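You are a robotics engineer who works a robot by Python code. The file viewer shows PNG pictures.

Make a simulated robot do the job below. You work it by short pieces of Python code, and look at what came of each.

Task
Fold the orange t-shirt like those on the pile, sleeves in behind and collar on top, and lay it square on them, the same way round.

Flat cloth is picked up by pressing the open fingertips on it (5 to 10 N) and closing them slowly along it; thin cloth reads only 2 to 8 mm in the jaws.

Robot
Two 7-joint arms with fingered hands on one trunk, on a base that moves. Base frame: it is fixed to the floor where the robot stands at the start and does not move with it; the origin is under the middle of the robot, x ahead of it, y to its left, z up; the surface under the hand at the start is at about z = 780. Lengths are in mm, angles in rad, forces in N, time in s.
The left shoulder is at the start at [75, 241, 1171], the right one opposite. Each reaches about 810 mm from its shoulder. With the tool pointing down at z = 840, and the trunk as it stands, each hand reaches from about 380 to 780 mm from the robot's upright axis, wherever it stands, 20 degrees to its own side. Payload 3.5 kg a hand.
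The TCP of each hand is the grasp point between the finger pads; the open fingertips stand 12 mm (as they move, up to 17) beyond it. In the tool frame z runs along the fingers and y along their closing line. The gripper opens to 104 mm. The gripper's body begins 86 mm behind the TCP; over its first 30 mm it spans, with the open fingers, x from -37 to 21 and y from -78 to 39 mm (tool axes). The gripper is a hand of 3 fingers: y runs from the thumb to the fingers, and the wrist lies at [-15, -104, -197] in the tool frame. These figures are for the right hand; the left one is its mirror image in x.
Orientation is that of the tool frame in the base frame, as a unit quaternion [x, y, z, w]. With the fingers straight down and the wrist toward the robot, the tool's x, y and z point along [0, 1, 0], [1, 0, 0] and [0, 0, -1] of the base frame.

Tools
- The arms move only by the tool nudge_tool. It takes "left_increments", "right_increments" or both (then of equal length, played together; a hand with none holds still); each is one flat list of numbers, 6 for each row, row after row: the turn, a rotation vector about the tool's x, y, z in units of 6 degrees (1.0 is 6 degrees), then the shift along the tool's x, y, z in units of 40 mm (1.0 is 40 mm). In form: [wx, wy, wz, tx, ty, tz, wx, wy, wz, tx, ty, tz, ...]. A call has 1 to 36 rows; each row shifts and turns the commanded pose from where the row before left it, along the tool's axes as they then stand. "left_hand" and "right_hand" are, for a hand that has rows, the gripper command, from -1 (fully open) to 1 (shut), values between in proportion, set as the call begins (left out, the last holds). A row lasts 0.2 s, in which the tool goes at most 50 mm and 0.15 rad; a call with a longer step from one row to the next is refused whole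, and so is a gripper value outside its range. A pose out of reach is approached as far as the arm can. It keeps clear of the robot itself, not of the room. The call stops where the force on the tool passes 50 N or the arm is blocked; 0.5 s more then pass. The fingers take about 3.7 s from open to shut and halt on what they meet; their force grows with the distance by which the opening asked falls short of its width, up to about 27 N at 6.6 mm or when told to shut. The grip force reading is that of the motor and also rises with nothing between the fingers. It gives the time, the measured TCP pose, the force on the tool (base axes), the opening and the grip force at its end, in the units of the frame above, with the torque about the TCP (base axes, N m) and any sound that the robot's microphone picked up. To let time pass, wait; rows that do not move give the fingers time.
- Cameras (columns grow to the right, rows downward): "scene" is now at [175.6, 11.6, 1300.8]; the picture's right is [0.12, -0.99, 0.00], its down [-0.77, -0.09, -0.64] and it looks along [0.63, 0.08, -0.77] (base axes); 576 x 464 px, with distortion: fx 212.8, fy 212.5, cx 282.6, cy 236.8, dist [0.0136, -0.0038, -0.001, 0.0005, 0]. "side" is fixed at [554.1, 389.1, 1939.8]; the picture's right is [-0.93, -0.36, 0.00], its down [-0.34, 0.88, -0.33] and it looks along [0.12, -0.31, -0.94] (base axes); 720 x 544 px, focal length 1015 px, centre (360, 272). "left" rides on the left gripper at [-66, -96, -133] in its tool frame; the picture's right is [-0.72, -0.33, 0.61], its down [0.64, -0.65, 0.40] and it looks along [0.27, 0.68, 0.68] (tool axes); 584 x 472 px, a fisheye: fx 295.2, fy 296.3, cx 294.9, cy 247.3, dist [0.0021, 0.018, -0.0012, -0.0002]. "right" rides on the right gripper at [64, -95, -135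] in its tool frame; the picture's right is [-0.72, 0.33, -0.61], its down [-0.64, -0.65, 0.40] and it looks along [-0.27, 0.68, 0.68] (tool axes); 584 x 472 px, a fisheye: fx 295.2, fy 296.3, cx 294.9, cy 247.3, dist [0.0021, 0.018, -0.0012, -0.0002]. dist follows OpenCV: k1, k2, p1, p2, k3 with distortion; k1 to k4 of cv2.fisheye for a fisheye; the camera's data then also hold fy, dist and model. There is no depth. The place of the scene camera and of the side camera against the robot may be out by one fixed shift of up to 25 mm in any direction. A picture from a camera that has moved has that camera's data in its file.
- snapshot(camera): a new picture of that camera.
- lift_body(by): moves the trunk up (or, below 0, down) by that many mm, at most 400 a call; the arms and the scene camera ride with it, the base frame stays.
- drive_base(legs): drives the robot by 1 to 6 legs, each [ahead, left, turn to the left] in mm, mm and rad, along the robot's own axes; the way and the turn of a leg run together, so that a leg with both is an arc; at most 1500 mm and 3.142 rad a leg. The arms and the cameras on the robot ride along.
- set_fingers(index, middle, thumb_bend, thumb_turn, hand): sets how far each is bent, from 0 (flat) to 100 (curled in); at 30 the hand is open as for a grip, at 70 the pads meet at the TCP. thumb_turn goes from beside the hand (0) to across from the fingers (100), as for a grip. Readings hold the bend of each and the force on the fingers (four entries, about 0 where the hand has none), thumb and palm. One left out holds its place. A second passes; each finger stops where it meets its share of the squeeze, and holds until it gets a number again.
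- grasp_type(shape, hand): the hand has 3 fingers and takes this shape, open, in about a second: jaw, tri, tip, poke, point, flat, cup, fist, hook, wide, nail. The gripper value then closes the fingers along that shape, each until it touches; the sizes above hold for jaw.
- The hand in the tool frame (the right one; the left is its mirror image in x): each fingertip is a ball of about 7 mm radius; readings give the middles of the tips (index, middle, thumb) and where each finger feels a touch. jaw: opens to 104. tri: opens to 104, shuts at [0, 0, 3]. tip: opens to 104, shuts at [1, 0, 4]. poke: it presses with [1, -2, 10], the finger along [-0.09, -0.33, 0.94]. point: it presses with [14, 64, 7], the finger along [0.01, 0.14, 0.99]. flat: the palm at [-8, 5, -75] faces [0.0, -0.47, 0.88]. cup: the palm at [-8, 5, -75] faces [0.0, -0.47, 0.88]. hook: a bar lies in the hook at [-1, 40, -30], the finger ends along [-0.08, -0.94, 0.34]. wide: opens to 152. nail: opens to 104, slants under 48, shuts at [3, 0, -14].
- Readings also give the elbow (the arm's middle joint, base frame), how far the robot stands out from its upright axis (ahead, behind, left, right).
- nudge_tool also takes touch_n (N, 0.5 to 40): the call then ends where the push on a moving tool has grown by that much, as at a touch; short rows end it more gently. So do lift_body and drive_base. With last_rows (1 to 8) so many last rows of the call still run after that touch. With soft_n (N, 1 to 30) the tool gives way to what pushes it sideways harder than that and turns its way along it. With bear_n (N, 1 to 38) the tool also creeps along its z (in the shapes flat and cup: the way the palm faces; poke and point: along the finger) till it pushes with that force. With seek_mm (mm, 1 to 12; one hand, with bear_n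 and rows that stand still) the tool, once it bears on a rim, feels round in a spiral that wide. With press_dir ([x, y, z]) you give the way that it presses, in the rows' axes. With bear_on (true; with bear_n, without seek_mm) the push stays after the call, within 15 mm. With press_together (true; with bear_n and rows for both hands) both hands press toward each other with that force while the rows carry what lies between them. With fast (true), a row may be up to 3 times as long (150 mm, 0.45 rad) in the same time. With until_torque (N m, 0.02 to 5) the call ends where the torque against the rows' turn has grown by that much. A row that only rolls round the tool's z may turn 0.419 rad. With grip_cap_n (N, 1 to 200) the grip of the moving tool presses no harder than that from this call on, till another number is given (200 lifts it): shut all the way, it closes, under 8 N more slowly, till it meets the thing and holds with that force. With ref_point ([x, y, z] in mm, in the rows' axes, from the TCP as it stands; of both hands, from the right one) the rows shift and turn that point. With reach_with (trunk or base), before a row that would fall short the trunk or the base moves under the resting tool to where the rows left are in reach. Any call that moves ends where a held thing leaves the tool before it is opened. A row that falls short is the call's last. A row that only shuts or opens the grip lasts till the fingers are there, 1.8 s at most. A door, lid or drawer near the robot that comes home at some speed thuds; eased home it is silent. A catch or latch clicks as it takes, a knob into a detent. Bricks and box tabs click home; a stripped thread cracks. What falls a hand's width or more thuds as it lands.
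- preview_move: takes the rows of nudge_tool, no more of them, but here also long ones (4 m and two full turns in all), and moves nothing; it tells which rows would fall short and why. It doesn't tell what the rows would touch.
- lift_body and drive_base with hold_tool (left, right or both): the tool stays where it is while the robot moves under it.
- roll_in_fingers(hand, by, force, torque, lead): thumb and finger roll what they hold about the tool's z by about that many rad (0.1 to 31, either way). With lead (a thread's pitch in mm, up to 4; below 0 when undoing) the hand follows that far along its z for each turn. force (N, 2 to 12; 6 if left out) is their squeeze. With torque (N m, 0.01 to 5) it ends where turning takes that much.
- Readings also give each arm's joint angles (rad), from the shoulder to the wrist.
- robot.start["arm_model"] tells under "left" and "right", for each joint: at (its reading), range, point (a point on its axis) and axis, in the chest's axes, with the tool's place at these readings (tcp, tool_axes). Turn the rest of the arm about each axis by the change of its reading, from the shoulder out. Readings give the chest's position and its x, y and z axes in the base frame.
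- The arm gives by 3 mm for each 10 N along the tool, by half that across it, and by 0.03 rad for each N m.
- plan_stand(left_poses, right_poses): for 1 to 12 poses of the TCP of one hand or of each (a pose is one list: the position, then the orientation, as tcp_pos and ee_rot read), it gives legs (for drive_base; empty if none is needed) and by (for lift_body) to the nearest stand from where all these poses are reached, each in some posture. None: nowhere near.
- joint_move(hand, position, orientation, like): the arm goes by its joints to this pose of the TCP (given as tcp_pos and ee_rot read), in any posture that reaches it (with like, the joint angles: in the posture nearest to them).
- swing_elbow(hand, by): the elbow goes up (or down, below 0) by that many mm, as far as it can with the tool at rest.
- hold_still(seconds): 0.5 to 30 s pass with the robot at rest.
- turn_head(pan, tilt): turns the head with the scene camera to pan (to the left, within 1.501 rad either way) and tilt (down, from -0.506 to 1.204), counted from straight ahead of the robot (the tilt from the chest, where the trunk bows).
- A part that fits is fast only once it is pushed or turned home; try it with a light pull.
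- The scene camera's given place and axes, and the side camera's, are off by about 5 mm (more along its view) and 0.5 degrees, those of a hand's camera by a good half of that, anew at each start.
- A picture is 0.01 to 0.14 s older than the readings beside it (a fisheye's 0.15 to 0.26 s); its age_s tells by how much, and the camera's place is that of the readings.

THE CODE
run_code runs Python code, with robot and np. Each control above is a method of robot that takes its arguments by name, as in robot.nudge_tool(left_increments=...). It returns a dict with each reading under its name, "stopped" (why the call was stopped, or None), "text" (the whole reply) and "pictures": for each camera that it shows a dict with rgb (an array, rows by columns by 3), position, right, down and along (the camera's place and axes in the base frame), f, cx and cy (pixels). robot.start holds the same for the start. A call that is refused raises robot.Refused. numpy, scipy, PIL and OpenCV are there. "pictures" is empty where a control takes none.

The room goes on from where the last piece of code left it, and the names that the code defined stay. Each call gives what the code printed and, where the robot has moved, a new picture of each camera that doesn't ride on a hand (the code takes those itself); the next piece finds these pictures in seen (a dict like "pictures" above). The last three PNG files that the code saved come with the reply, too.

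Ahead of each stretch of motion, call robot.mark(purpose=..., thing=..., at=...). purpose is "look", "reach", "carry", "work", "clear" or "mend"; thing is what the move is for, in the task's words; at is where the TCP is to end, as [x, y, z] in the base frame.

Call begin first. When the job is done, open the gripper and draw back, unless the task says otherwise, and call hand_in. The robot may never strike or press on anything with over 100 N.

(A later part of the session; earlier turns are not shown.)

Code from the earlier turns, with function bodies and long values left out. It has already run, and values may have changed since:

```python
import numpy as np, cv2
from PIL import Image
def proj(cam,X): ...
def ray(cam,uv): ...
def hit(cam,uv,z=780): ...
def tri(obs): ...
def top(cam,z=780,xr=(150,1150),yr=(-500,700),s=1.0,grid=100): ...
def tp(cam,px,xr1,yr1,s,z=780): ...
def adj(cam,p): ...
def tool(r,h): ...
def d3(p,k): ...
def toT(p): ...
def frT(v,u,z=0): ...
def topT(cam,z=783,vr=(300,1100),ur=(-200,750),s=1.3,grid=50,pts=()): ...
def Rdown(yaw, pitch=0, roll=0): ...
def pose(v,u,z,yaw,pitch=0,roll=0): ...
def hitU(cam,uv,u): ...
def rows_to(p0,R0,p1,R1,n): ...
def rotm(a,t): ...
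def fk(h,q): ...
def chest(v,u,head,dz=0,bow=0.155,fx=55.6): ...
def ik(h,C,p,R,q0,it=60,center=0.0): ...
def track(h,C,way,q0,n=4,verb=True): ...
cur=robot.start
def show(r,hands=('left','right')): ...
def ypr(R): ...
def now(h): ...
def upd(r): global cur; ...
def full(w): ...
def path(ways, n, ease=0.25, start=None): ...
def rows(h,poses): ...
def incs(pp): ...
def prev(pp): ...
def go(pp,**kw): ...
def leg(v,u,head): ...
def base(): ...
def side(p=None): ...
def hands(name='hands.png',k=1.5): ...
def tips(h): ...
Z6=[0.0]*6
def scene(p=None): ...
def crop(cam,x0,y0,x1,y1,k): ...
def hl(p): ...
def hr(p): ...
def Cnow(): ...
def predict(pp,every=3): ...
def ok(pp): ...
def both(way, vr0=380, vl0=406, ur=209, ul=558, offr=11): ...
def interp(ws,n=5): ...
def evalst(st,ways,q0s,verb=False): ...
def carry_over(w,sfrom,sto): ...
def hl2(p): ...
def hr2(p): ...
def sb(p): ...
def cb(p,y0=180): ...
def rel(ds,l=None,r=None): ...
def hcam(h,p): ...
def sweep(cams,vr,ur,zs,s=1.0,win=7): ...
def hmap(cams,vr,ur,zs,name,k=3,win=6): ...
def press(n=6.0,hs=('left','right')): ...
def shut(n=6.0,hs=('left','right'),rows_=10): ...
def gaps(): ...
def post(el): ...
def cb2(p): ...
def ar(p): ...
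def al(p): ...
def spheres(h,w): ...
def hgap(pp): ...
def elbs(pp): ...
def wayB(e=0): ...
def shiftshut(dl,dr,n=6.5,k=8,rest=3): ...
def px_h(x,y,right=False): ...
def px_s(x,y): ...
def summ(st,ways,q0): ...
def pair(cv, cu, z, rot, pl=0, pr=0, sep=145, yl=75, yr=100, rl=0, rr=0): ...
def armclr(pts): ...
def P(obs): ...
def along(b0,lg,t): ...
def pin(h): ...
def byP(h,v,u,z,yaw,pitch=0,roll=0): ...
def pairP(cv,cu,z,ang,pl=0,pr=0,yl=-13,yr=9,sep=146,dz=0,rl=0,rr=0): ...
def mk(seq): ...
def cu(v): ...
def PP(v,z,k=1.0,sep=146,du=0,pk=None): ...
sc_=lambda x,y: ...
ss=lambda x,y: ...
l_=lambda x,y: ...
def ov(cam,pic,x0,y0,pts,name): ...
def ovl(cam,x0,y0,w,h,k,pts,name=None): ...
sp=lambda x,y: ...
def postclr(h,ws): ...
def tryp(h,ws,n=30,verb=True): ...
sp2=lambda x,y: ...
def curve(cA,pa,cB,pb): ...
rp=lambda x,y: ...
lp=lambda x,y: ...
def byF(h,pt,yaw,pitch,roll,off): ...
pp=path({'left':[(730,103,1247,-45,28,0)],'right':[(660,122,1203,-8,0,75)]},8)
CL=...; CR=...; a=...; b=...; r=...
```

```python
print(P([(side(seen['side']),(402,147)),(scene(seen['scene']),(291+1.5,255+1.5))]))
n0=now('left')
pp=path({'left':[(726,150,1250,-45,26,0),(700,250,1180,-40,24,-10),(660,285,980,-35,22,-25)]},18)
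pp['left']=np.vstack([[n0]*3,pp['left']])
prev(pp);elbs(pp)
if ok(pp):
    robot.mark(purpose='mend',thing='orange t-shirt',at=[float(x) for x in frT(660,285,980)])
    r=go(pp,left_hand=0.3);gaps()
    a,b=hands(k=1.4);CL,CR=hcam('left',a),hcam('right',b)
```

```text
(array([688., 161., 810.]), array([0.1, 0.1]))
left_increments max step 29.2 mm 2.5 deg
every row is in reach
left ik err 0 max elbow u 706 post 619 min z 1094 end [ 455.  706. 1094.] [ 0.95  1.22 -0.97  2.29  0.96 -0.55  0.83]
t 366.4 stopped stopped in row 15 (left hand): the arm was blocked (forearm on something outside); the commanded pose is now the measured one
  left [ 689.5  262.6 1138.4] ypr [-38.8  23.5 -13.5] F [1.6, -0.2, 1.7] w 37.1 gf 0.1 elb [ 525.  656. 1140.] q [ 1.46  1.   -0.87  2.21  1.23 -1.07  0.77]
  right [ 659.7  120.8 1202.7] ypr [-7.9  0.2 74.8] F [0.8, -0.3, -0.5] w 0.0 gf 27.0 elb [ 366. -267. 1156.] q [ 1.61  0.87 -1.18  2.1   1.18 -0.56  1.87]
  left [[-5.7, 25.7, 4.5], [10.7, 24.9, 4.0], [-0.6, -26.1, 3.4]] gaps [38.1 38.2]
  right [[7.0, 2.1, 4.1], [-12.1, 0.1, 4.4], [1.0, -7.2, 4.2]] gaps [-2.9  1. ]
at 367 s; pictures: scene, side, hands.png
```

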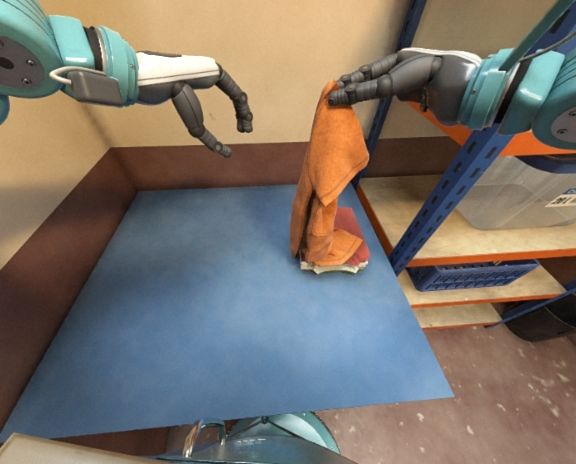

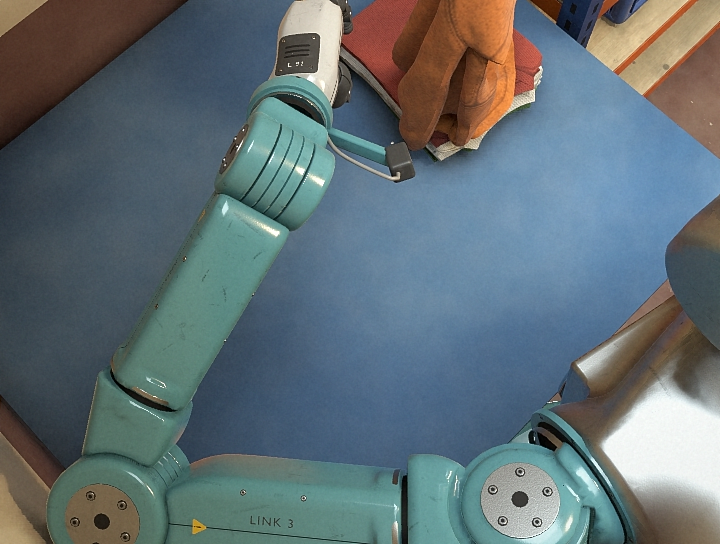

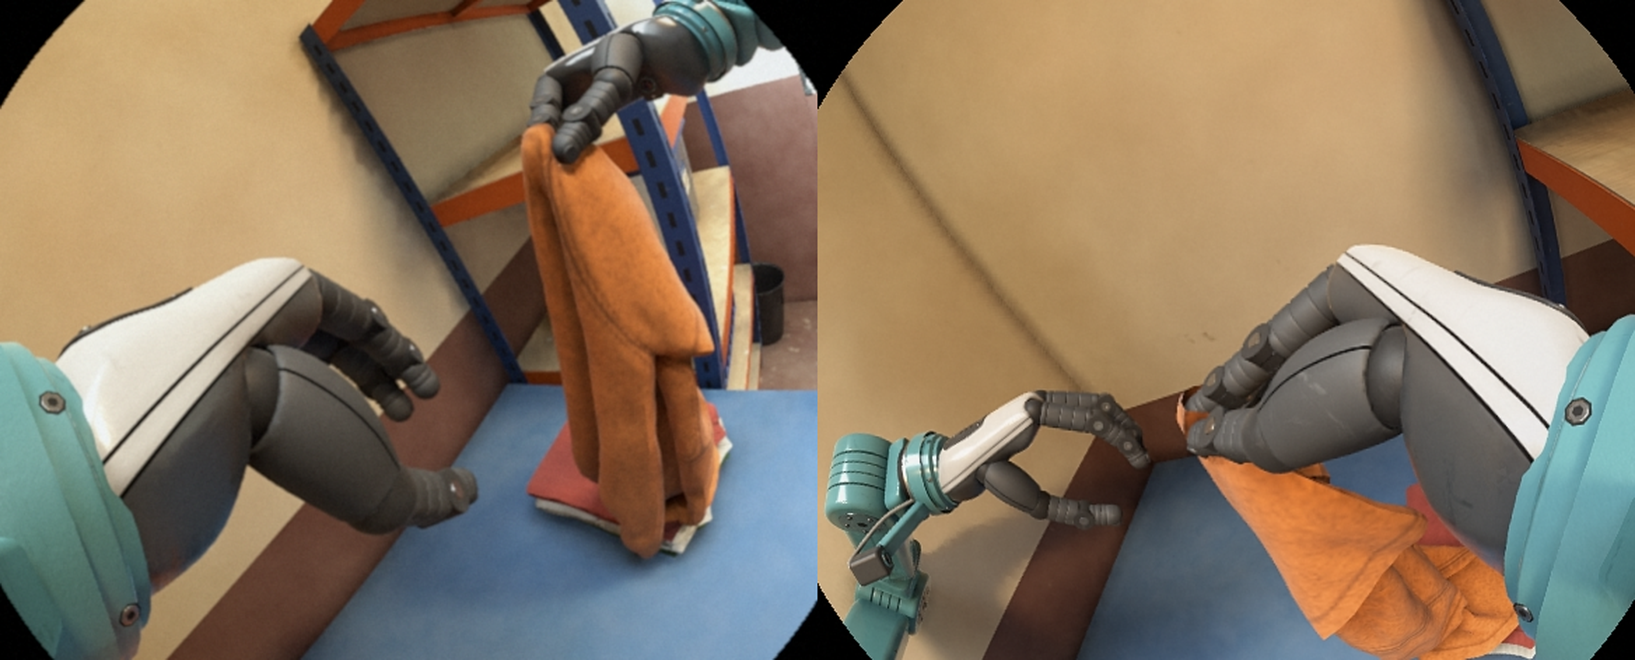

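```python
sd=side();sc=scene()
ovl(CL,340,230,200,200,5,[],'l.png')
Image.fromarray(sd['rgb'][0:180,360:560]).resize((1000,900),Image.LANCZOS).save('side.png')
ovl(sc,275,170,110,110,9,[],'s.png')
def safe(pp,verb=True,umax=615):
    good=True;C=Cnow()
    for h,w in pp.items():
        q=np.array(cur[h+'_joint angles']);worst=0;mu=-1e9;pc=1e9;mz=1e9
        for a_ in w:
            q,e,er,pts=ik(h,C,frT(*a_[:3]),Rdown(*a_[3:]),q);worst=max(worst,e+100*er)
            mu=max(mu,toT(pts[3])[1],toT(pts[5])[1]);pc=min(pc,armclr(pts));mz=min(mz,pts[3][2],pts[5][2])
        hc=postclr(h,w);hu=max(toT(c)[1]+rad for a_ in w for c,rad in spheres(h,a_))
        if verb: print(h,'ik %.0f maxu %.0f handu %.0f armpost %.0f handpost %.0f minz %.0f'%(worst,mu,hu,pc,hc,mz),'elb',toT(pts[3]).round(0),q.round(2))
        good&=bool(mu<=umax and pc>=62 and hc>=15 and hu<690 and mz>850)
    q=dict(pp);n=len(next(iter(pp.values())))
    for h in('left','right'):
        if h not in q:q[h]=np.array([now(h)]*n)
    g=hgap(q);good&=bool(g>=6);o=ok(pp)
    if verb: print('hgap %.0f'%g,'reach',o,'=> safe',good and o)
    return good and o
q0={h:cur[h+'_joint angles'] for h in('left','right')}
for st in [(117,47,11),(117,20,11),(117,0,15),(140,20,15),(117,47,20)]:
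    for yl in (-20,10,30):
        print('yl',yl,end=' ')
        summ(st,{'left':[full(w) for w in [(650,360,900,-30,20,0),(750,560,1150,yl,15,0),(800,590,1170,yl,15,0),(600,590,980,yl,15,0),(405,590,805,yl,15,0)]],
                 'right':[full(w) for w in [(620,300,1260,0,0,70),(750,220,1150,0,0,60),(800,200,1170,0,0,60),(610,200,980,10,0,50),(425,200,815,20,10,35)]]},q0)
```

```text
yl -20 (117, 47, 11)  | l err 65 marg 0.03 ah 264 maxu 599 post 641 | r err 0 marg 0.34 ah 223 maxu -150 post 112
yl 10 (117, 47, 11)  | l err 18 marg 0.33 ah 235 maxu 599 post 648 | r err 0 marg 0.34 ah 223 maxu -150 post 112
yl 30 (117, 47, 11)  | l err 228 marg 0.03 ah 309 maxu 565 post 601 | r err 0 marg 0.34 ah 223 maxu -150 post 112
yl -20 (117, 20, 11)  | l err 83 marg 0.03 ah 269 maxu 571 post 660 | r err 0 marg 0.41 ah 228 maxu -151 post 111
yl 10 (117, 20, 11)  | l err 168 marg 0.03 ah 300 maxu 544 post 599 | r err 0 marg 0.41 ah 228 maxu -151 post 111
yl 30 (117, 20, 11)  | l err 18 marg 0.33 ah 243 maxu 573 post 610 | r err 0 marg 0.41 ah 228 maxu -151 post 111
yl -20 (117, 0, 15)  | l err 107 marg 0.03 ah 315 maxu 549 post 648 | r err 0 marg 0.42 ah 231 maxu -150 post 96
yl 10 (117, 0, 15)  | l err 150 marg 0.03 ah 352 maxu 518 post 587 | r err 0 marg 0.42 ah 231 maxu -150 post 96
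yl 30 (117, 0, 15)  | l err 44 marg 0.34 ah 280 maxu 555 post 605 | r err 0 marg 0.42 ah 231 maxu -150 post 96
yl -20 (140, 20, 15)  | l err 107 marg 0.03 ah 347 maxu 543 post 621 | r err 0 marg 0.31 ah 204 maxu -145 post 73
yl 10 (140, 20, 15)  | l err 171 marg 0.03 ah 324 maxu 546 post 595 | r err 0 marg 0.31 ah 204 maxu -145 post 73
yl 30 (140, 20, 15)  | l err 212 marg 0.03 ah 331 maxu 546 post 568 | r err 0 marg 0.31 ah 204 maxu -145 post 73
yl -20 (117, 47, 20)  | l err 99 marg 0.26 ah 350 maxu 595 post 680 | r err 0 marg 0.21 ah 212 maxu -143 post 79
yl 10 (117, 47, 20)  | l err 177 marg 0.03 ah 419 maxu 549 post 622 | r err 0 marg 0.21 ah 212 maxu -143 post 79
yl 30 (117, 47, 20)  | l err 44 marg 0.32 ah 304 maxu 600 post 627 | r err 0 marg 0.21 ah 212 maxu -143 post 79
at 368 s; pictures: l.png, side.png, s.png
```

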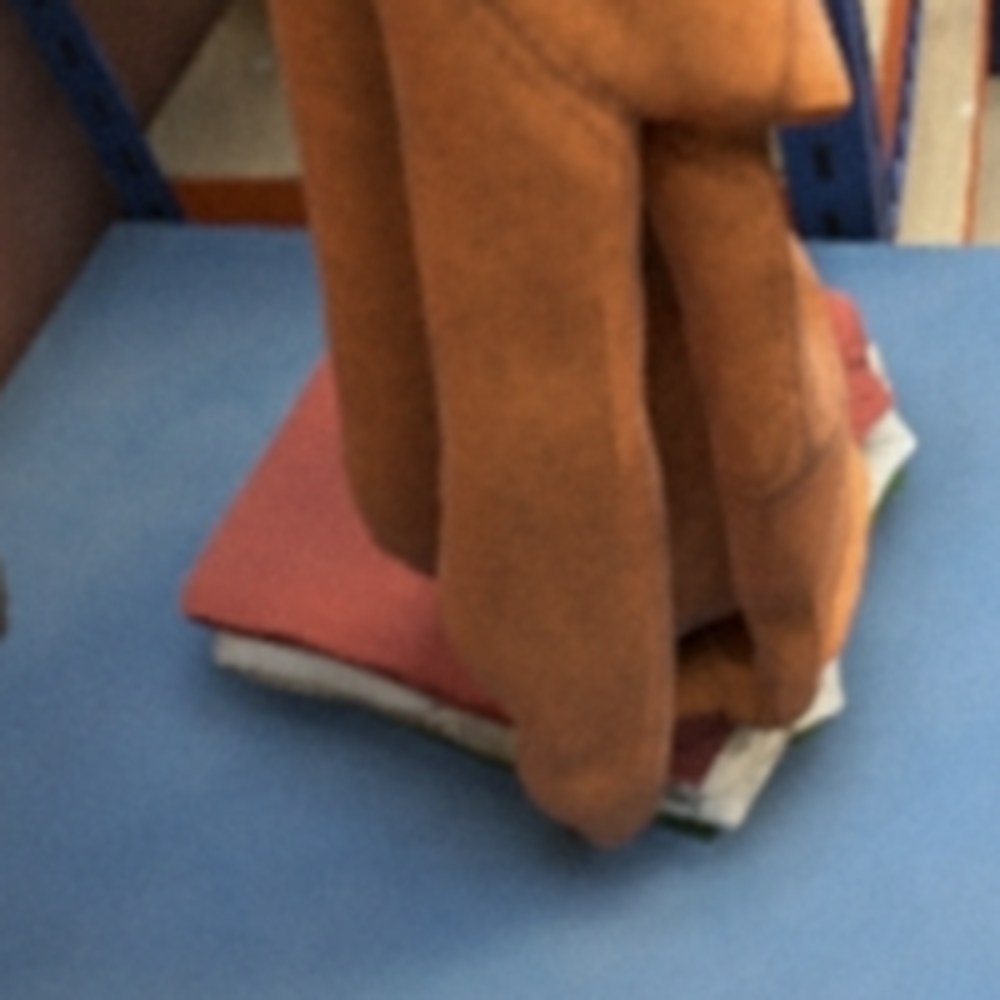

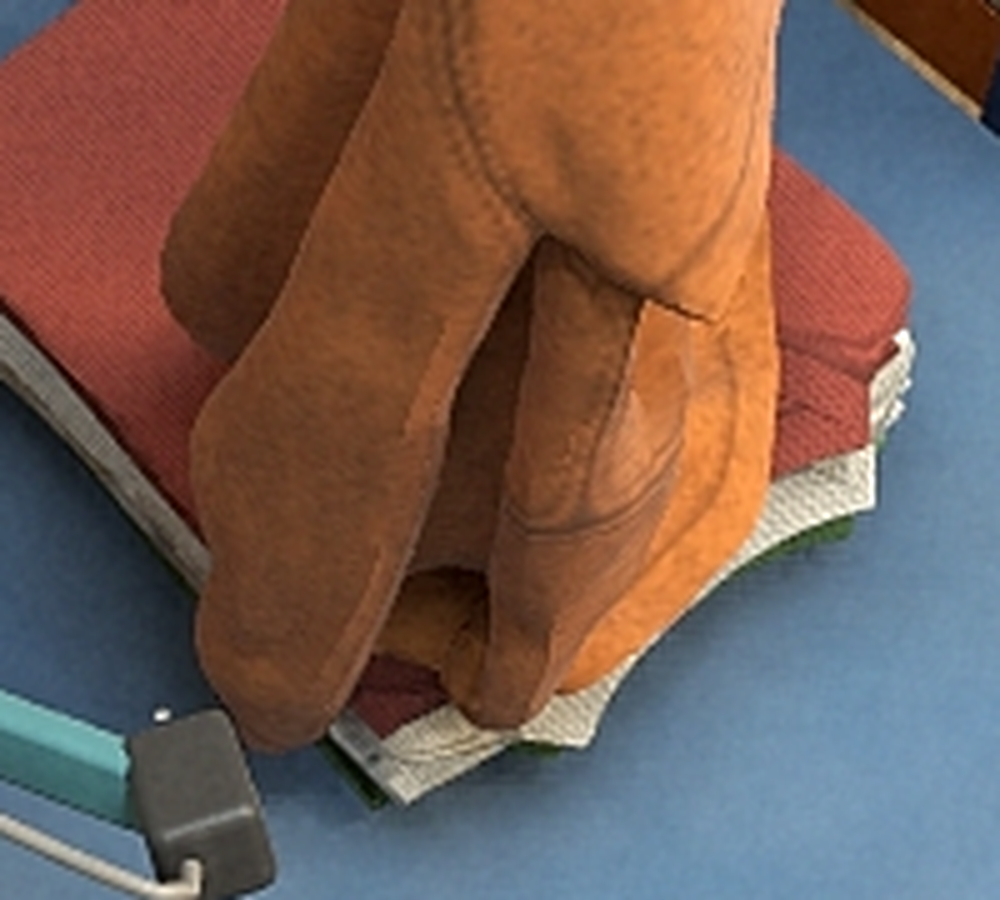

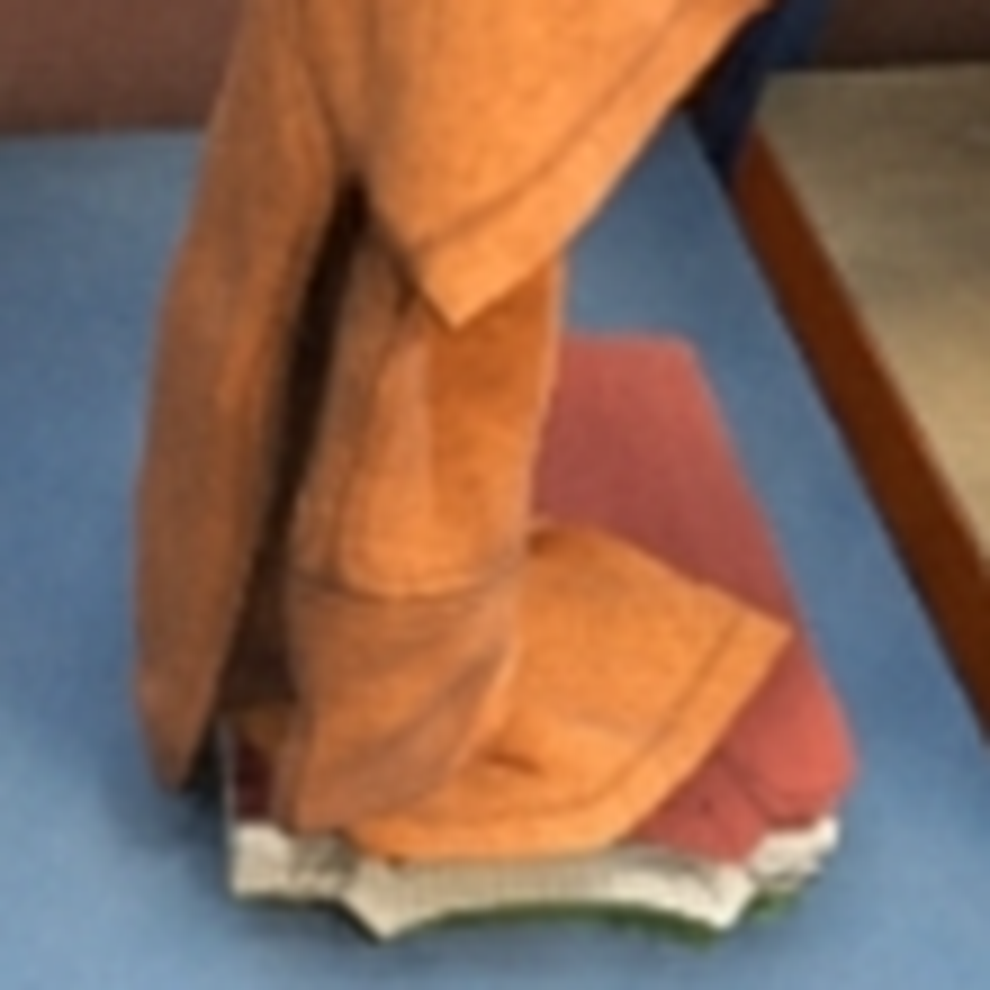

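```python
print('corner',P([(CL,(340+612/5,230+846/5)),(sd,(360+283/5,750/5))]),'armpit',P([(CL,(340+640/5,230+122/5)),(sd,(360+540/5,237/5))]))
pp=path({'left':[(675,235,1085,-10,25,-20)],'right':[(660,135,1265,-15,0,75)]},8);safe(pp,umax=660)
def seq(st,h,ws,q,verb=True):
    C=chest(*st);q=np.array(q,float);out=[]
    for k,w in enumerate(interp([full(x) for x in ws],4)):
        q,e,er,pts=ik(h,C,frT(*w[:3]),Rdown(*w[3:]),q,it=120);out.append((w,q,e+100*er,pts))
    if verb:
        for w,q,e,pts in out[::4]+out[-1:]: print('  ',h[0],w.round(0),'e%.0f'%e,'elb',toT(pts[3]).round(0),'post %.0f'%armclr(pts),q.round(2))
        print('   worst %.0f maxu %.0f post %.0f'%(max(o[2] for o in out),max(toT(o[3][3])[1] for o in out),min(armclr(o[3]) for o in out)))
    return out
b0=base();st=(117,47,11)
L0=carry_over(pp['left'][-1],b0,st);R0_=carry_over(pp['right'][-1],b0,st);print(L0.round(0),R0_.round(0))
qL=[1.4,0.6,-1.2,2.2,0.7,-1.3,1.0];qR=cur['right_joint angles']
seq(st,'left',[L0,(580,400,1000,35,10,-40),(640,360,915,52,0,-55),(700,520,1100,30,10,-15),(770,585,1160,25,15,0),(590,585,980,20,15,0),(405,585,805,20,15,0)],qL)
seq(st,'right',[R0_,(620,250,1295,-10,0,75),(620,320,1295,-10,0,75),(720,230,1200,0,0,65),(790,200,1170,0,0,60),(610,200,990,10,0,50),(425,200,815,20,10,35)],qR);
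```

```text
corner (array([792.,   1., 413.]), array([2.9, 2.9])) armpit (array([ 637.,  135., 1066.]), array([0.7, 0.7]))
left ik 0 maxu 655 handu 463 armpost 497 handpost 354 minz 1103 elb [ 555.  604. 1103.] [ 1.36  0.79 -1.03  2.46  0.54 -1.52  1.49]
right ik 0 maxu -26 handu 148 armpost 147 handpost 96 minz 1157 elb [ 390. -252. 1187.] [ 1.74  0.77 -1.11  2.12  1.06 -0.81  2.14]
hgap 108 reach True => safe True
[ 577.  236. 1085.   13.   25.  -20.] [ 601.  138. 1265.    8.    0.   75.]
   l [ 577.  236. 1085.   13.   25.  -20.] e0 elb [ 327.  529. 1098.] post 488 [ 1.34  0.77 -1.02  2.46  0.53 -1.54  1.48]
   l [ 580.  400. 1000.   35.   10.  -40.] e0 elb [ 163.  595. 1116.] post 629 [ 0.88  1.34 -0.84  2.29  0.58 -0.85  1.78]
   l [640. 360. 915.  52.   0. -55.] e0 elb [ 213.  545. 1010.] post 558 [ 0.67  0.93 -0.85  2.07  0.1  -0.94  2.23]
   l [ 700.  520. 1100.   30.   10.  -15.] e0 elb [ 299.  558. 1153.] post 652 [ 1.56  0.93 -0.99  1.48  0.99 -1.26  0.87]
   l [ 770.  585. 1160.   25.   15.    0.] e0 elb [ 373.  494. 1211.] post 658 [ 1.83  0.6  -1.07  0.8   0.89 -1.17  0.37]
   l [590. 585. 980.  20.  15.   0.] e0 elb [ 167.  598. 1142.] post 666 [ 1.21  1.38 -1.08  1.88  0.83 -0.9   0.86]
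   l [405. 585. 805.  20.  15.   0.] e0 elb [  78.  593. 1179.] post 666 [ 0.88  1.71 -1.62  2.09 -0.45 -0.56  2.08]
   l [405. 585. 805.  20.  15.   0.] e0 elb [  78.  593. 1179.] post 666 [ 0.88  1.71 -1.62  2.09 -0.45 -0.56  2.08]
   worst 0 maxu 600 post 488
   r [ 601.  138. 1265.    8.    0.   75.] e0 elb [ 500. -323. 1187.] post 133 [ 1.74  0.79 -1.11  2.13  1.07 -0.8   2.14]
   r [ 620.  250. 1295.  -10.    0.   75.] e0 elb [ 534. -180. 1231.] post 117 [ 1.89  0.29 -1.2   1.89  0.66 -1.25  2.54]
   r [ 620.  320. 1295.  -10.    0.   75.] e0 elb [ 526. -114. 1238.] post 127 [ 1.92  0.07 -1.24  1.65  0.6  -1.21  2.55]
   r [ 720.  230. 1200.    0.    0.   65.] e0 elb [ 536. -213. 1195.] post 87 [ 1.79  0.41 -1.33  1.58  0.93 -0.78  2.02]
   r [ 790.  200. 1170.    0.    0.   60.] e0 elb [ 537. -208. 1194.] post 56 [ 1.79  0.39 -1.38  1.3   1.2  -0.68  1.63]
   r [610. 200. 990.  10.   0.  50.] e0 elb [ 522. -256. 1110.] post 123 [ 1.49  0.55 -1.53  1.99  0.57 -0.83  2.08]
   r [425. 200. 815.  20.  10.  35.] e0 elb [ 471. -210.  982.] post 180 [ 1.05  0.36 -1.87  2.15 -0.23 -1.22  2.13]
   r [425. 200. 815.  20.  10.  35.] e0 elb [ 471. -210.  982.] post 180 [ 1.05  0.36 -1.87  2.15 -0.23 -1.22  2.13]
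   worst 0 maxu -114 post 56
at 368 s; pictures: scene, side
```

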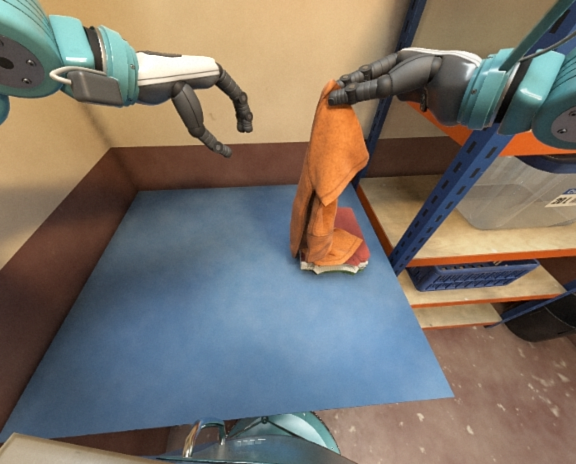

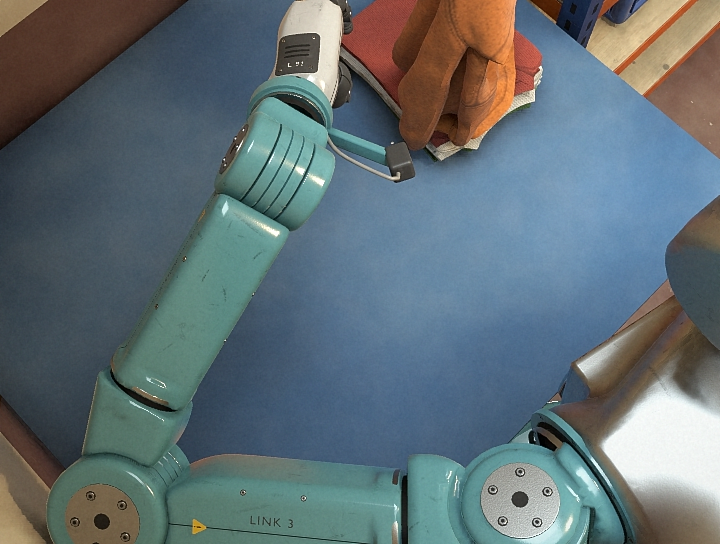

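```python
pp=path({'left':[(675,235,1085,-10,25,-20)],'right':[(662,135,1265,-18,0,75)]},8)
if safe(pp,umax=657):
    robot.mark(purpose='mend',thing='orange t-shirt',at=[float(x) for x in frT(662,135,1265)])
    r=go(pp);gaps()
    b0=base();lg=leg(117,47,11);print(lg)
    eL=toT(cur['left_elbow']);eR=toT(cur['right_elbow'])
    tr=[(carry_over(eL,b0,along(b0,lg,t))[:2].round(0),carry_over(eR,b0,along(b0,lg,t))[:2].round(0),np.round(along(b0,lg,t))) for t in np.linspace(.1,1,10)]
    for x in tr: print(x)
    if max(x[0][1] for x in tr)<622 and r['stopped'] is None:
        r=upd(robot.drive_base(legs=[lg]));show(r);print(base());gaps()
    a,b=hands(k=1.4)
```

```text
left ik 0 maxu 655 handu 463 armpost 497 handpost 354 minz 1103 elb [ 555.  604. 1103.] [ 1.36  0.79 -1.03  2.46  0.54 -1.52  1.49]
right ik 0 maxu -18 handu 148 armpost 147 handpost 97 minz 1157 elb [ 393. -248. 1187.] [ 1.74  0.76 -1.1   2.14  0.98 -0.87  2.22]
hgap 108 reach True => safe True
t 369.6 stopped None
  left [ 674.6  235.9 1085.2] ypr [ -9.8  25.  -20.4] F [2.0, 0.2, 1.4] w 37.1 gf 0.0 elb [ 554.  604. 1099.] q [ 1.34  0.79 -1.01  2.46  0.54 -1.52  1.48]
  right [ 661.6  136.8 1265.4] ypr [-18.    0.2  74.8] F [1.4, -0.1, -1.4] w 0.0 gf 27.0 elb [ 395. -246. 1185.] q [ 1.73  0.75 -1.08  2.14  0.98 -0.88  2.21]
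  left [[-5.7, 25.7, 4.5], [10.7, 24.9, 4.0], [-0.6, -26.1, 3.4]] gaps [38.1 38.2]
  right [[7.0, 2.1, 4.1], [-12.1, 0.1, 4.4], [1.0, -7.2, 4.2]] gaps [-2.9  1. ]
[-60.08421086150237, -192.54088100976003, 0.39680990134202565]
(array([530., 600.]), array([ 405., -255.]), array([168., 220.,  -9.]))
(array([506., 596.]), array([ 415., -263.]), array([160., 202.,  -7.]))
(array([482., 591.]), array([ 425., -271.]), array([152., 183.,  -5.]))
(array([458., 585.]), array([ 436., -279.]), array([144., 165.,  -3.]))
(array([435., 578.]), array([ 447., -286.]), array([138., 145.,  -0.]))
(array([412., 570.]), array([ 458., -293.]), array([132., 126.,   2.]))
(array([389., 561.]), array([ 469., -299.]), array([127., 107.,   4.]))
(array([366., 552.]), array([ 481., -305.]), array([123.,  87.,   6.]))
(array([344., 541.]), array([ 493., -310.]), array([120.,  67.,   9.]))
(array([323., 530.]), array([ 505., -315.]), array([117.,  47.,  11.]))
t 371.6 stopped None
  left [ 575.9  238.2 1085.5] ypr [ 12.7  25.  -20.3] F [1.9, 0.6, 1.3] w 37.1 gf 0.1 elb [ 323.  532. 1099.] q [ 1.34  0.79 -1.01  2.46  0.54 -1.52  1.48]
  right [ 602.4  141.5 1265.2] ypr [ 4.7  0.1 74.7] F [1.7, 1.1, -0.1] w 0.0 gf 27.0 elb [ 504. -314. 1185.] q [ 1.73  0.75 -1.08  2.14  0.98 -0.88  2.21]
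[114.6  46.9  11. ]
  left [[-5.7, 25.7, 4.5], [10.7, 24.9, 4.0], [-0.6, -26.1, 3.4]] gaps [38.1 38.2]
  right [[7.0, 2.1, 4.1], [-12.1, 0.1, 4.4], [-0.7, -5.6, 3.3]] gaps [-3.1 -1.2]
at 372 s; pictures: scene, side, hands.png
```

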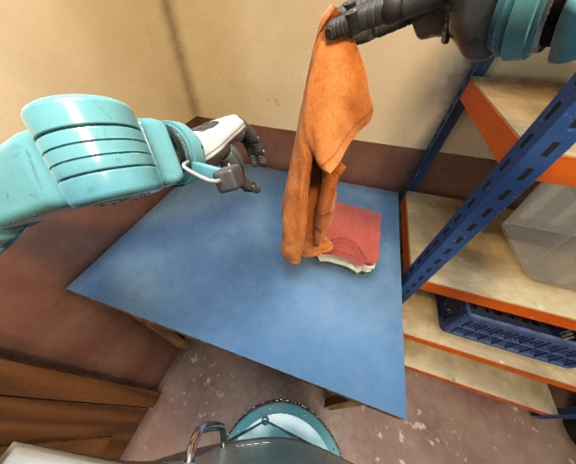

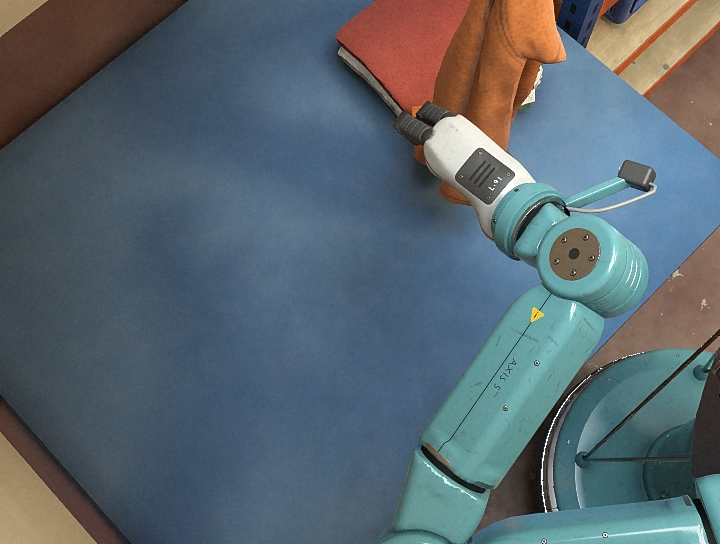

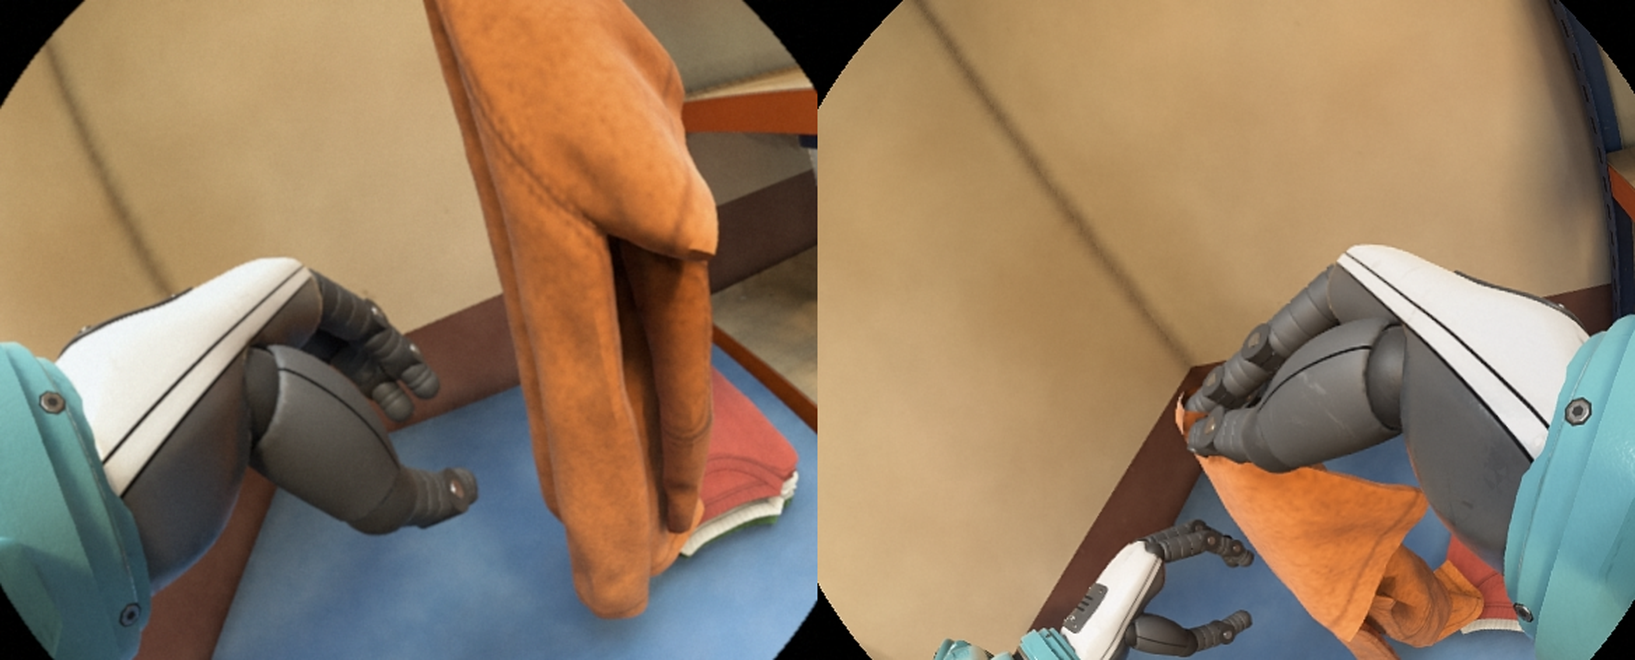

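```python
pp=path({'left':[(580,335,1020,32,12,-38),(580,385,925,50,0,-52)],'right':[(630,230,1292,-3,0,75),(665,320,1295,-10,0,75)]},16)
if safe(pp):
    robot.mark(purpose='mend',thing='orange t-shirt',at=[float(x) for x in frT(580,385,925)])
    r=go(pp,left_hand=0.15);gaps()
    a,b=hands(k=1.4);CL,CR=hcam('left',a),hcam('right',b)
```

```text
left ik 0 maxu 585 handu 476 armpost 494 handpost 369 minz 1035 elb [ 165.  580. 1063.] [ 0.6   1.2  -0.84  2.26  0.15 -0.89  2.32]
right ik 0 maxu 147 handu 333 armpost 117 handpost 108 minz 1186 elb [ 526. -114. 1229.] [ 1.89  0.07 -1.23  1.5   0.61 -1.08  2.43]
hgap 121 reach True => safe True
t 378.5 stopped None
  left [579.5 385.  925. ] ypr [ 49.9   0.1 -52.1] F [2.4, 1.1, 2.8] w 43.5 gf 0.1 elb [ 165.  579. 1061.] q [ 0.6   1.2  -0.83  2.26  0.15 -0.89  2.31]
  right [ 664.7  320.  1295.1] ypr [-9.9  0.  75.1] F [1.0, 0.0, -0.3] w 0.0 gf 27.2 elb [ 527. -113. 1228.] q [ 1.89  0.07 -1.22  1.5   0.61 -1.09  2.43]
  left [[-5.8, 29.9, 3.1], [11.2, 28.9, 4.3], [-0.2, -30.1, 2.9]] gaps [46.3 46.1]
  right [[7.0, 2.1, 4.1], [-12.1, 0.1, 4.4], [-1.2, -6.7, 3.9]] gaps [-2.  -1.1]
at 379 s; pictures: scene, side, hands.png
```

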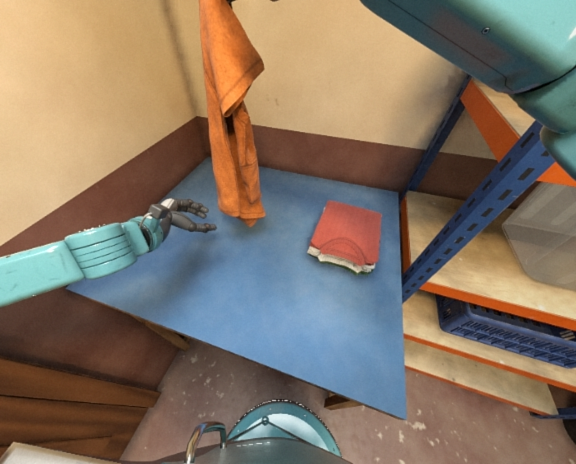

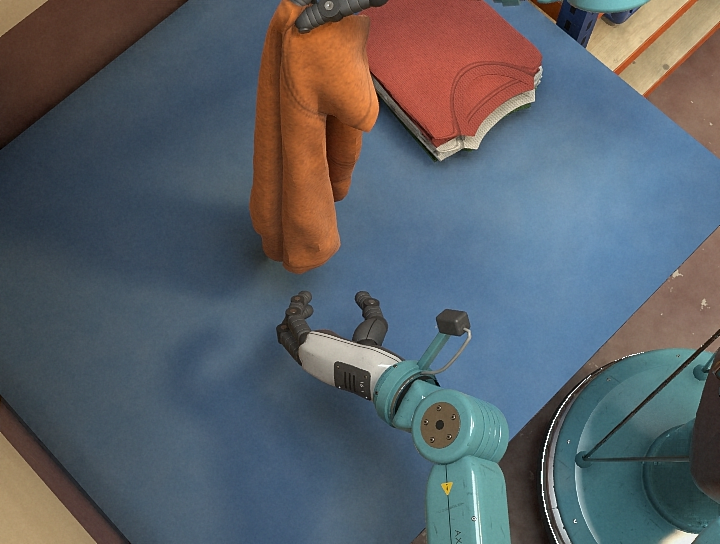

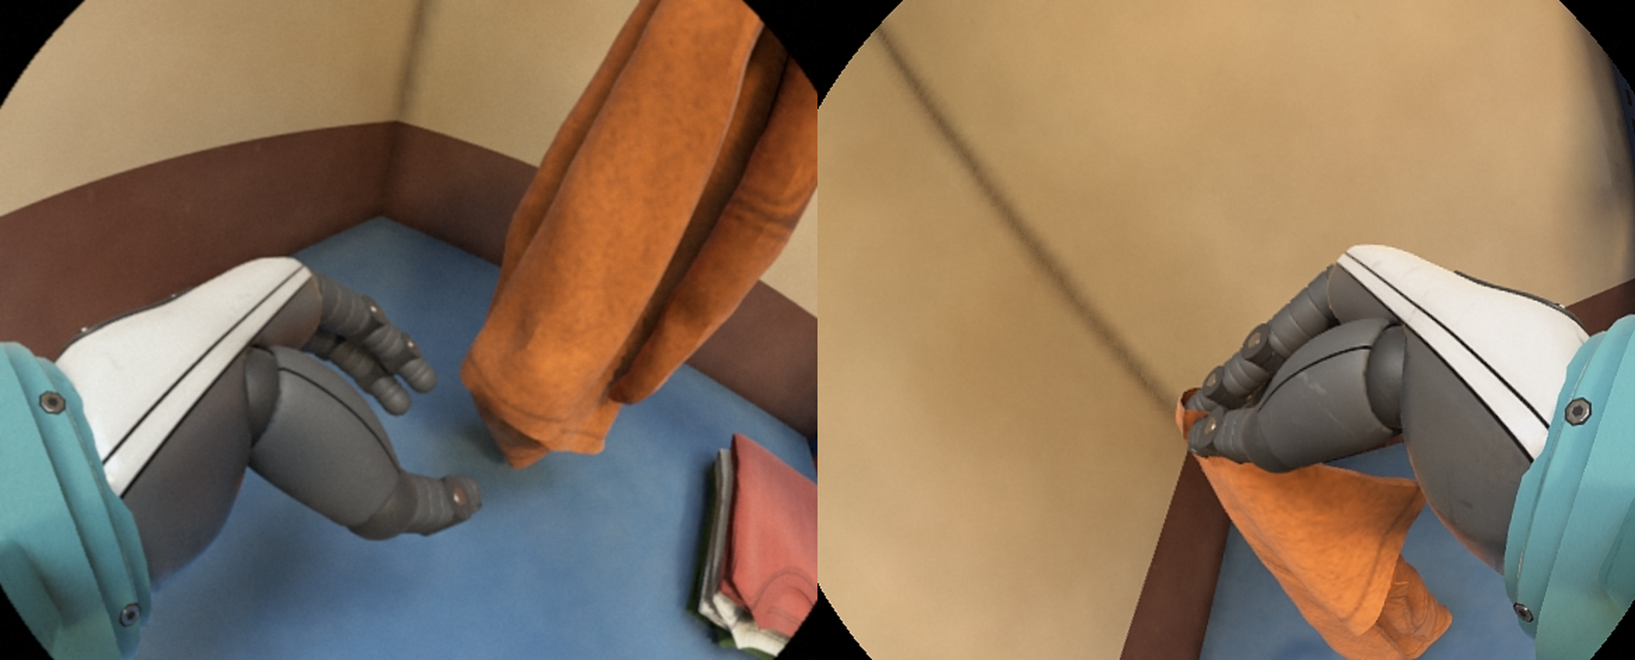

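```python
sd=side();sc=scene()
ovl(CL,300,130,240,240,4.5,[],'l.png')
Image.fromarray(sd['rgb'][110:310,220:420]).resize((1000,1000),Image.LANCZOS).save('side.png')
ovl(sc,180,130,110,110,9,tips('left'),'s.png');
print(toT(CL['position']),toT(sc['position']))
```

```text
[ 468.59710753  356.12911109 1058.65829572] [ 290.55916066   99.14473632 1298.77160246]
at 382 s; pictures: l.png, side.png, s.png
```

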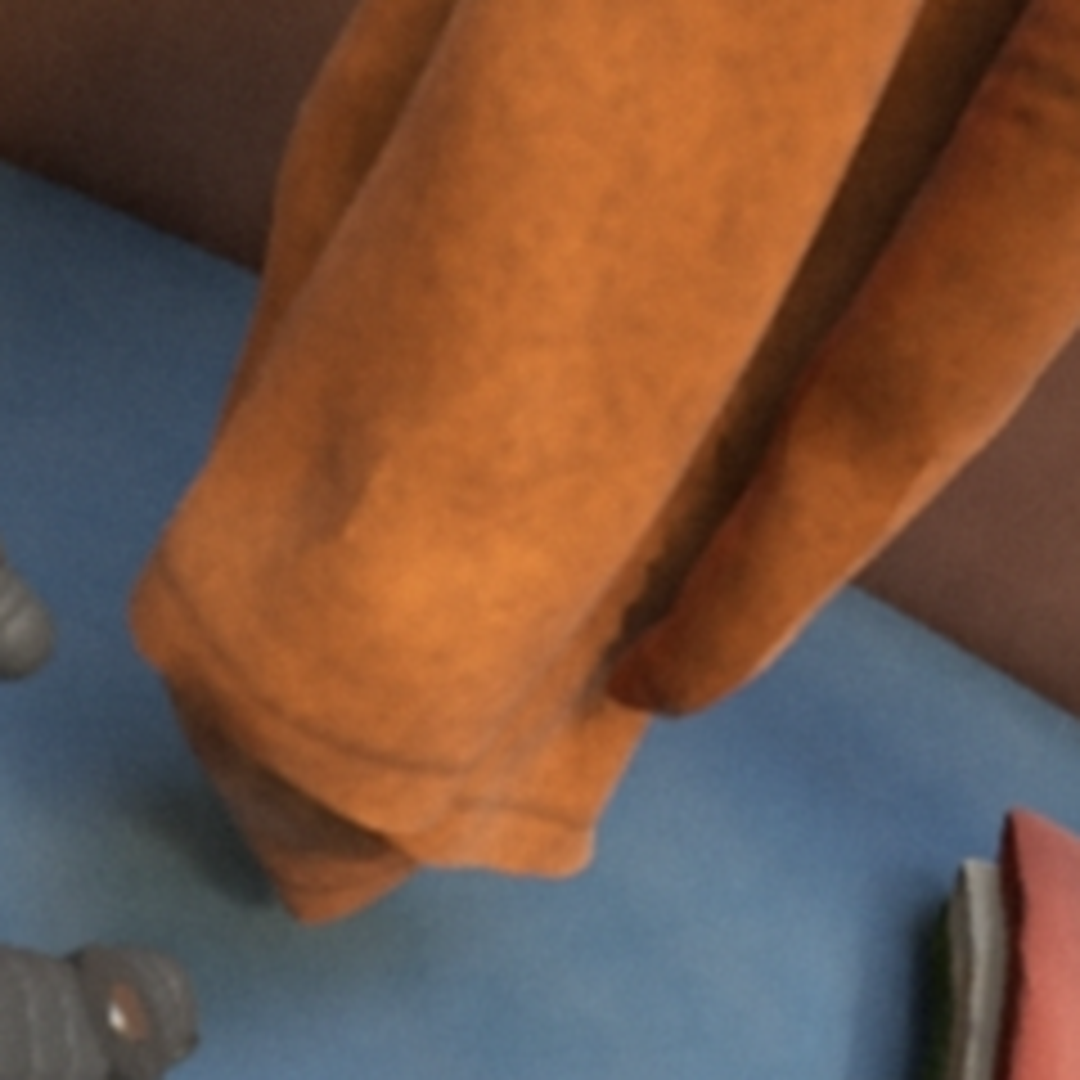

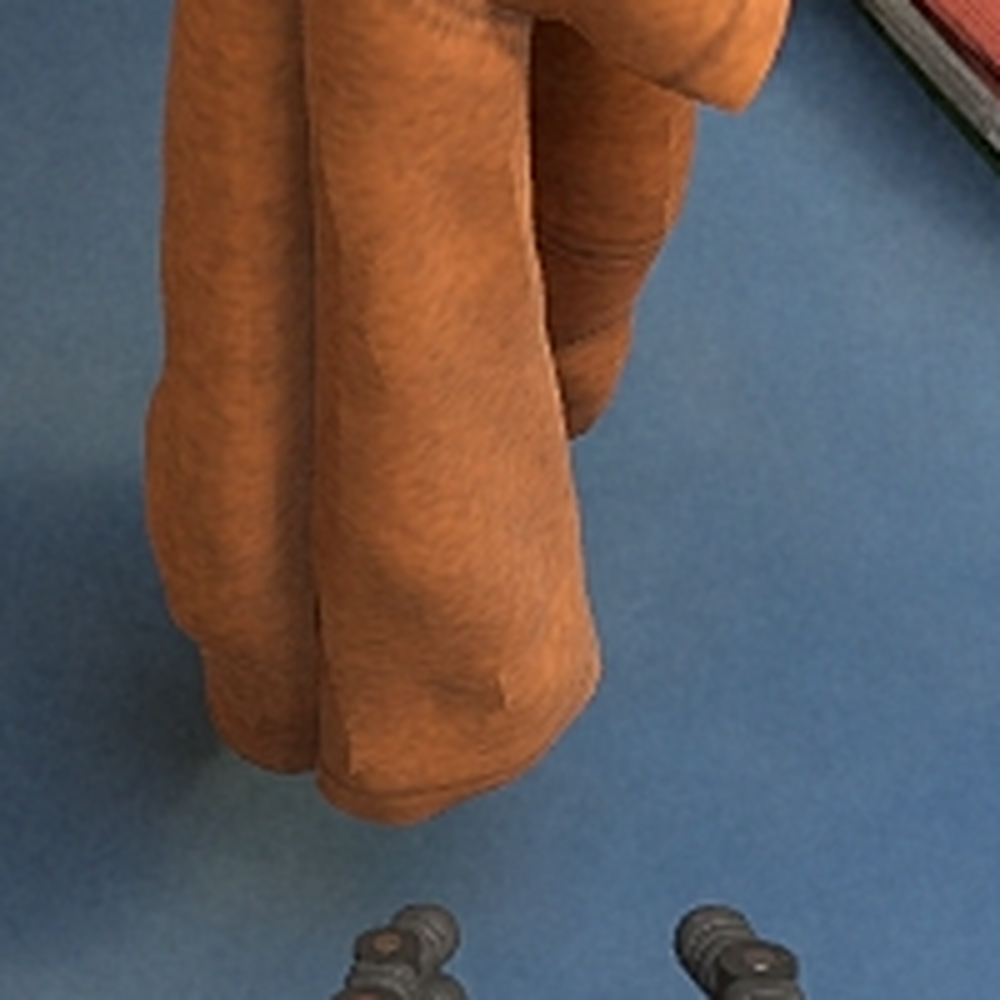

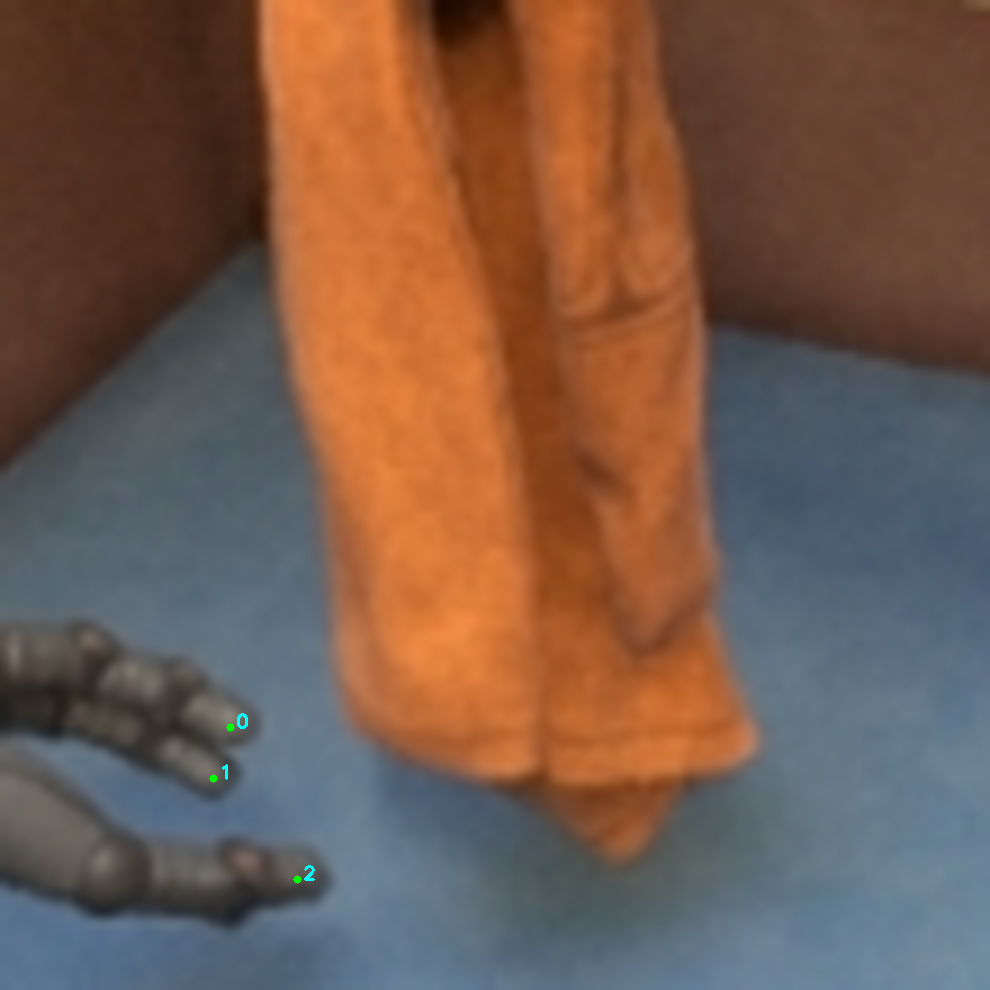

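```python
lp=lambda x,y:(300+x/4.5-.5,130+y/4.5-.5)
dp=lambda x,y:(220+x/5-.5,110+y/5-.5)
sp=lambda x,y:(180+x/9-.5,130+(y+3)/9-.5)
print('corner',P([(CL,lp(418,835)),(sd,dp(598,682)),(sc,sp(535,773))]),P([(CL,lp(418,835)),(sc,sp(535,773))]),P([(sd,dp(598,682)),(sc,sp(535,773))]))
print('hem (side->scene)');curve(sd,[dp(*p) for p in [(570,730),(520,775),(460,800),(400,825),(330,800)]],sc,[sp(*p) for p in [(535,775),(480,778),(420,760),(370,738),(340,700)]])
print('hem (left->scene)');curve(CL,[lp(*p) for p in [(380,825),(300,785),(240,745),(180,690),(135,630)]],sc,[sp(*p) for p in [(535,775),(480,778),(420,760),(370,738),(340,700)]])
print('seam');curve(CL,[lp(*p) for p in [(480,760),(570,630),(660,500),(760,340)]],sc,[sp(*p) for p in [(535,770),(533,650),(522,480),(500,330),(455,180)]])
print('back flute',P([(CL,lp(585,865)),(sc,sp(755,750))]),'low',P([(CL,lp(310,920)),(sc,sp(625,862))]),'sleeve',P([(CL,lp(625,690)),(sc,sp(640,650))]))
```

```text
corner (array([625., 329., 909.]), array([2.6, 4.5, 4.8])) (array([635., 330., 902.]), array([0.5, 0.5])) (array([624., 328., 909.]), array([4.5, 4.5]))
hem (side->scene)
   [614. 345. 920.] 0.0 80
   [612. 361. 925.] 0.0 131
   [619. 372. 918.] 0.2 150
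   [629. 382. 905.] 1.5 150
   [651. 384. 878.] 0.0 108
hem (left->scene)
   [632. 337. 902.] 0.0 23
   [621. 353. 912.] 0.0 85
   [622. 364. 912.] 0.0 115
   [624. 377. 914.] 0.0 156
   [633. 389. 913.] 0.1 191
seam
   [637. 328. 920.] 0.1 18
   [641. 327. 947.] 0.2 51
   [644. 325. 972.] 0.1 74
   [ 646.  323. 1000.] 0.2 100
back flute (array([693., 287., 867.]), array([3.7, 3.7])) low (array([680., 333., 816.]), array([0.2, 0.2])) sleeve (array([668., 308., 926.]), array([1.6, 1.6]))
at 382 s; pictures: none, as the robot has not moved
```

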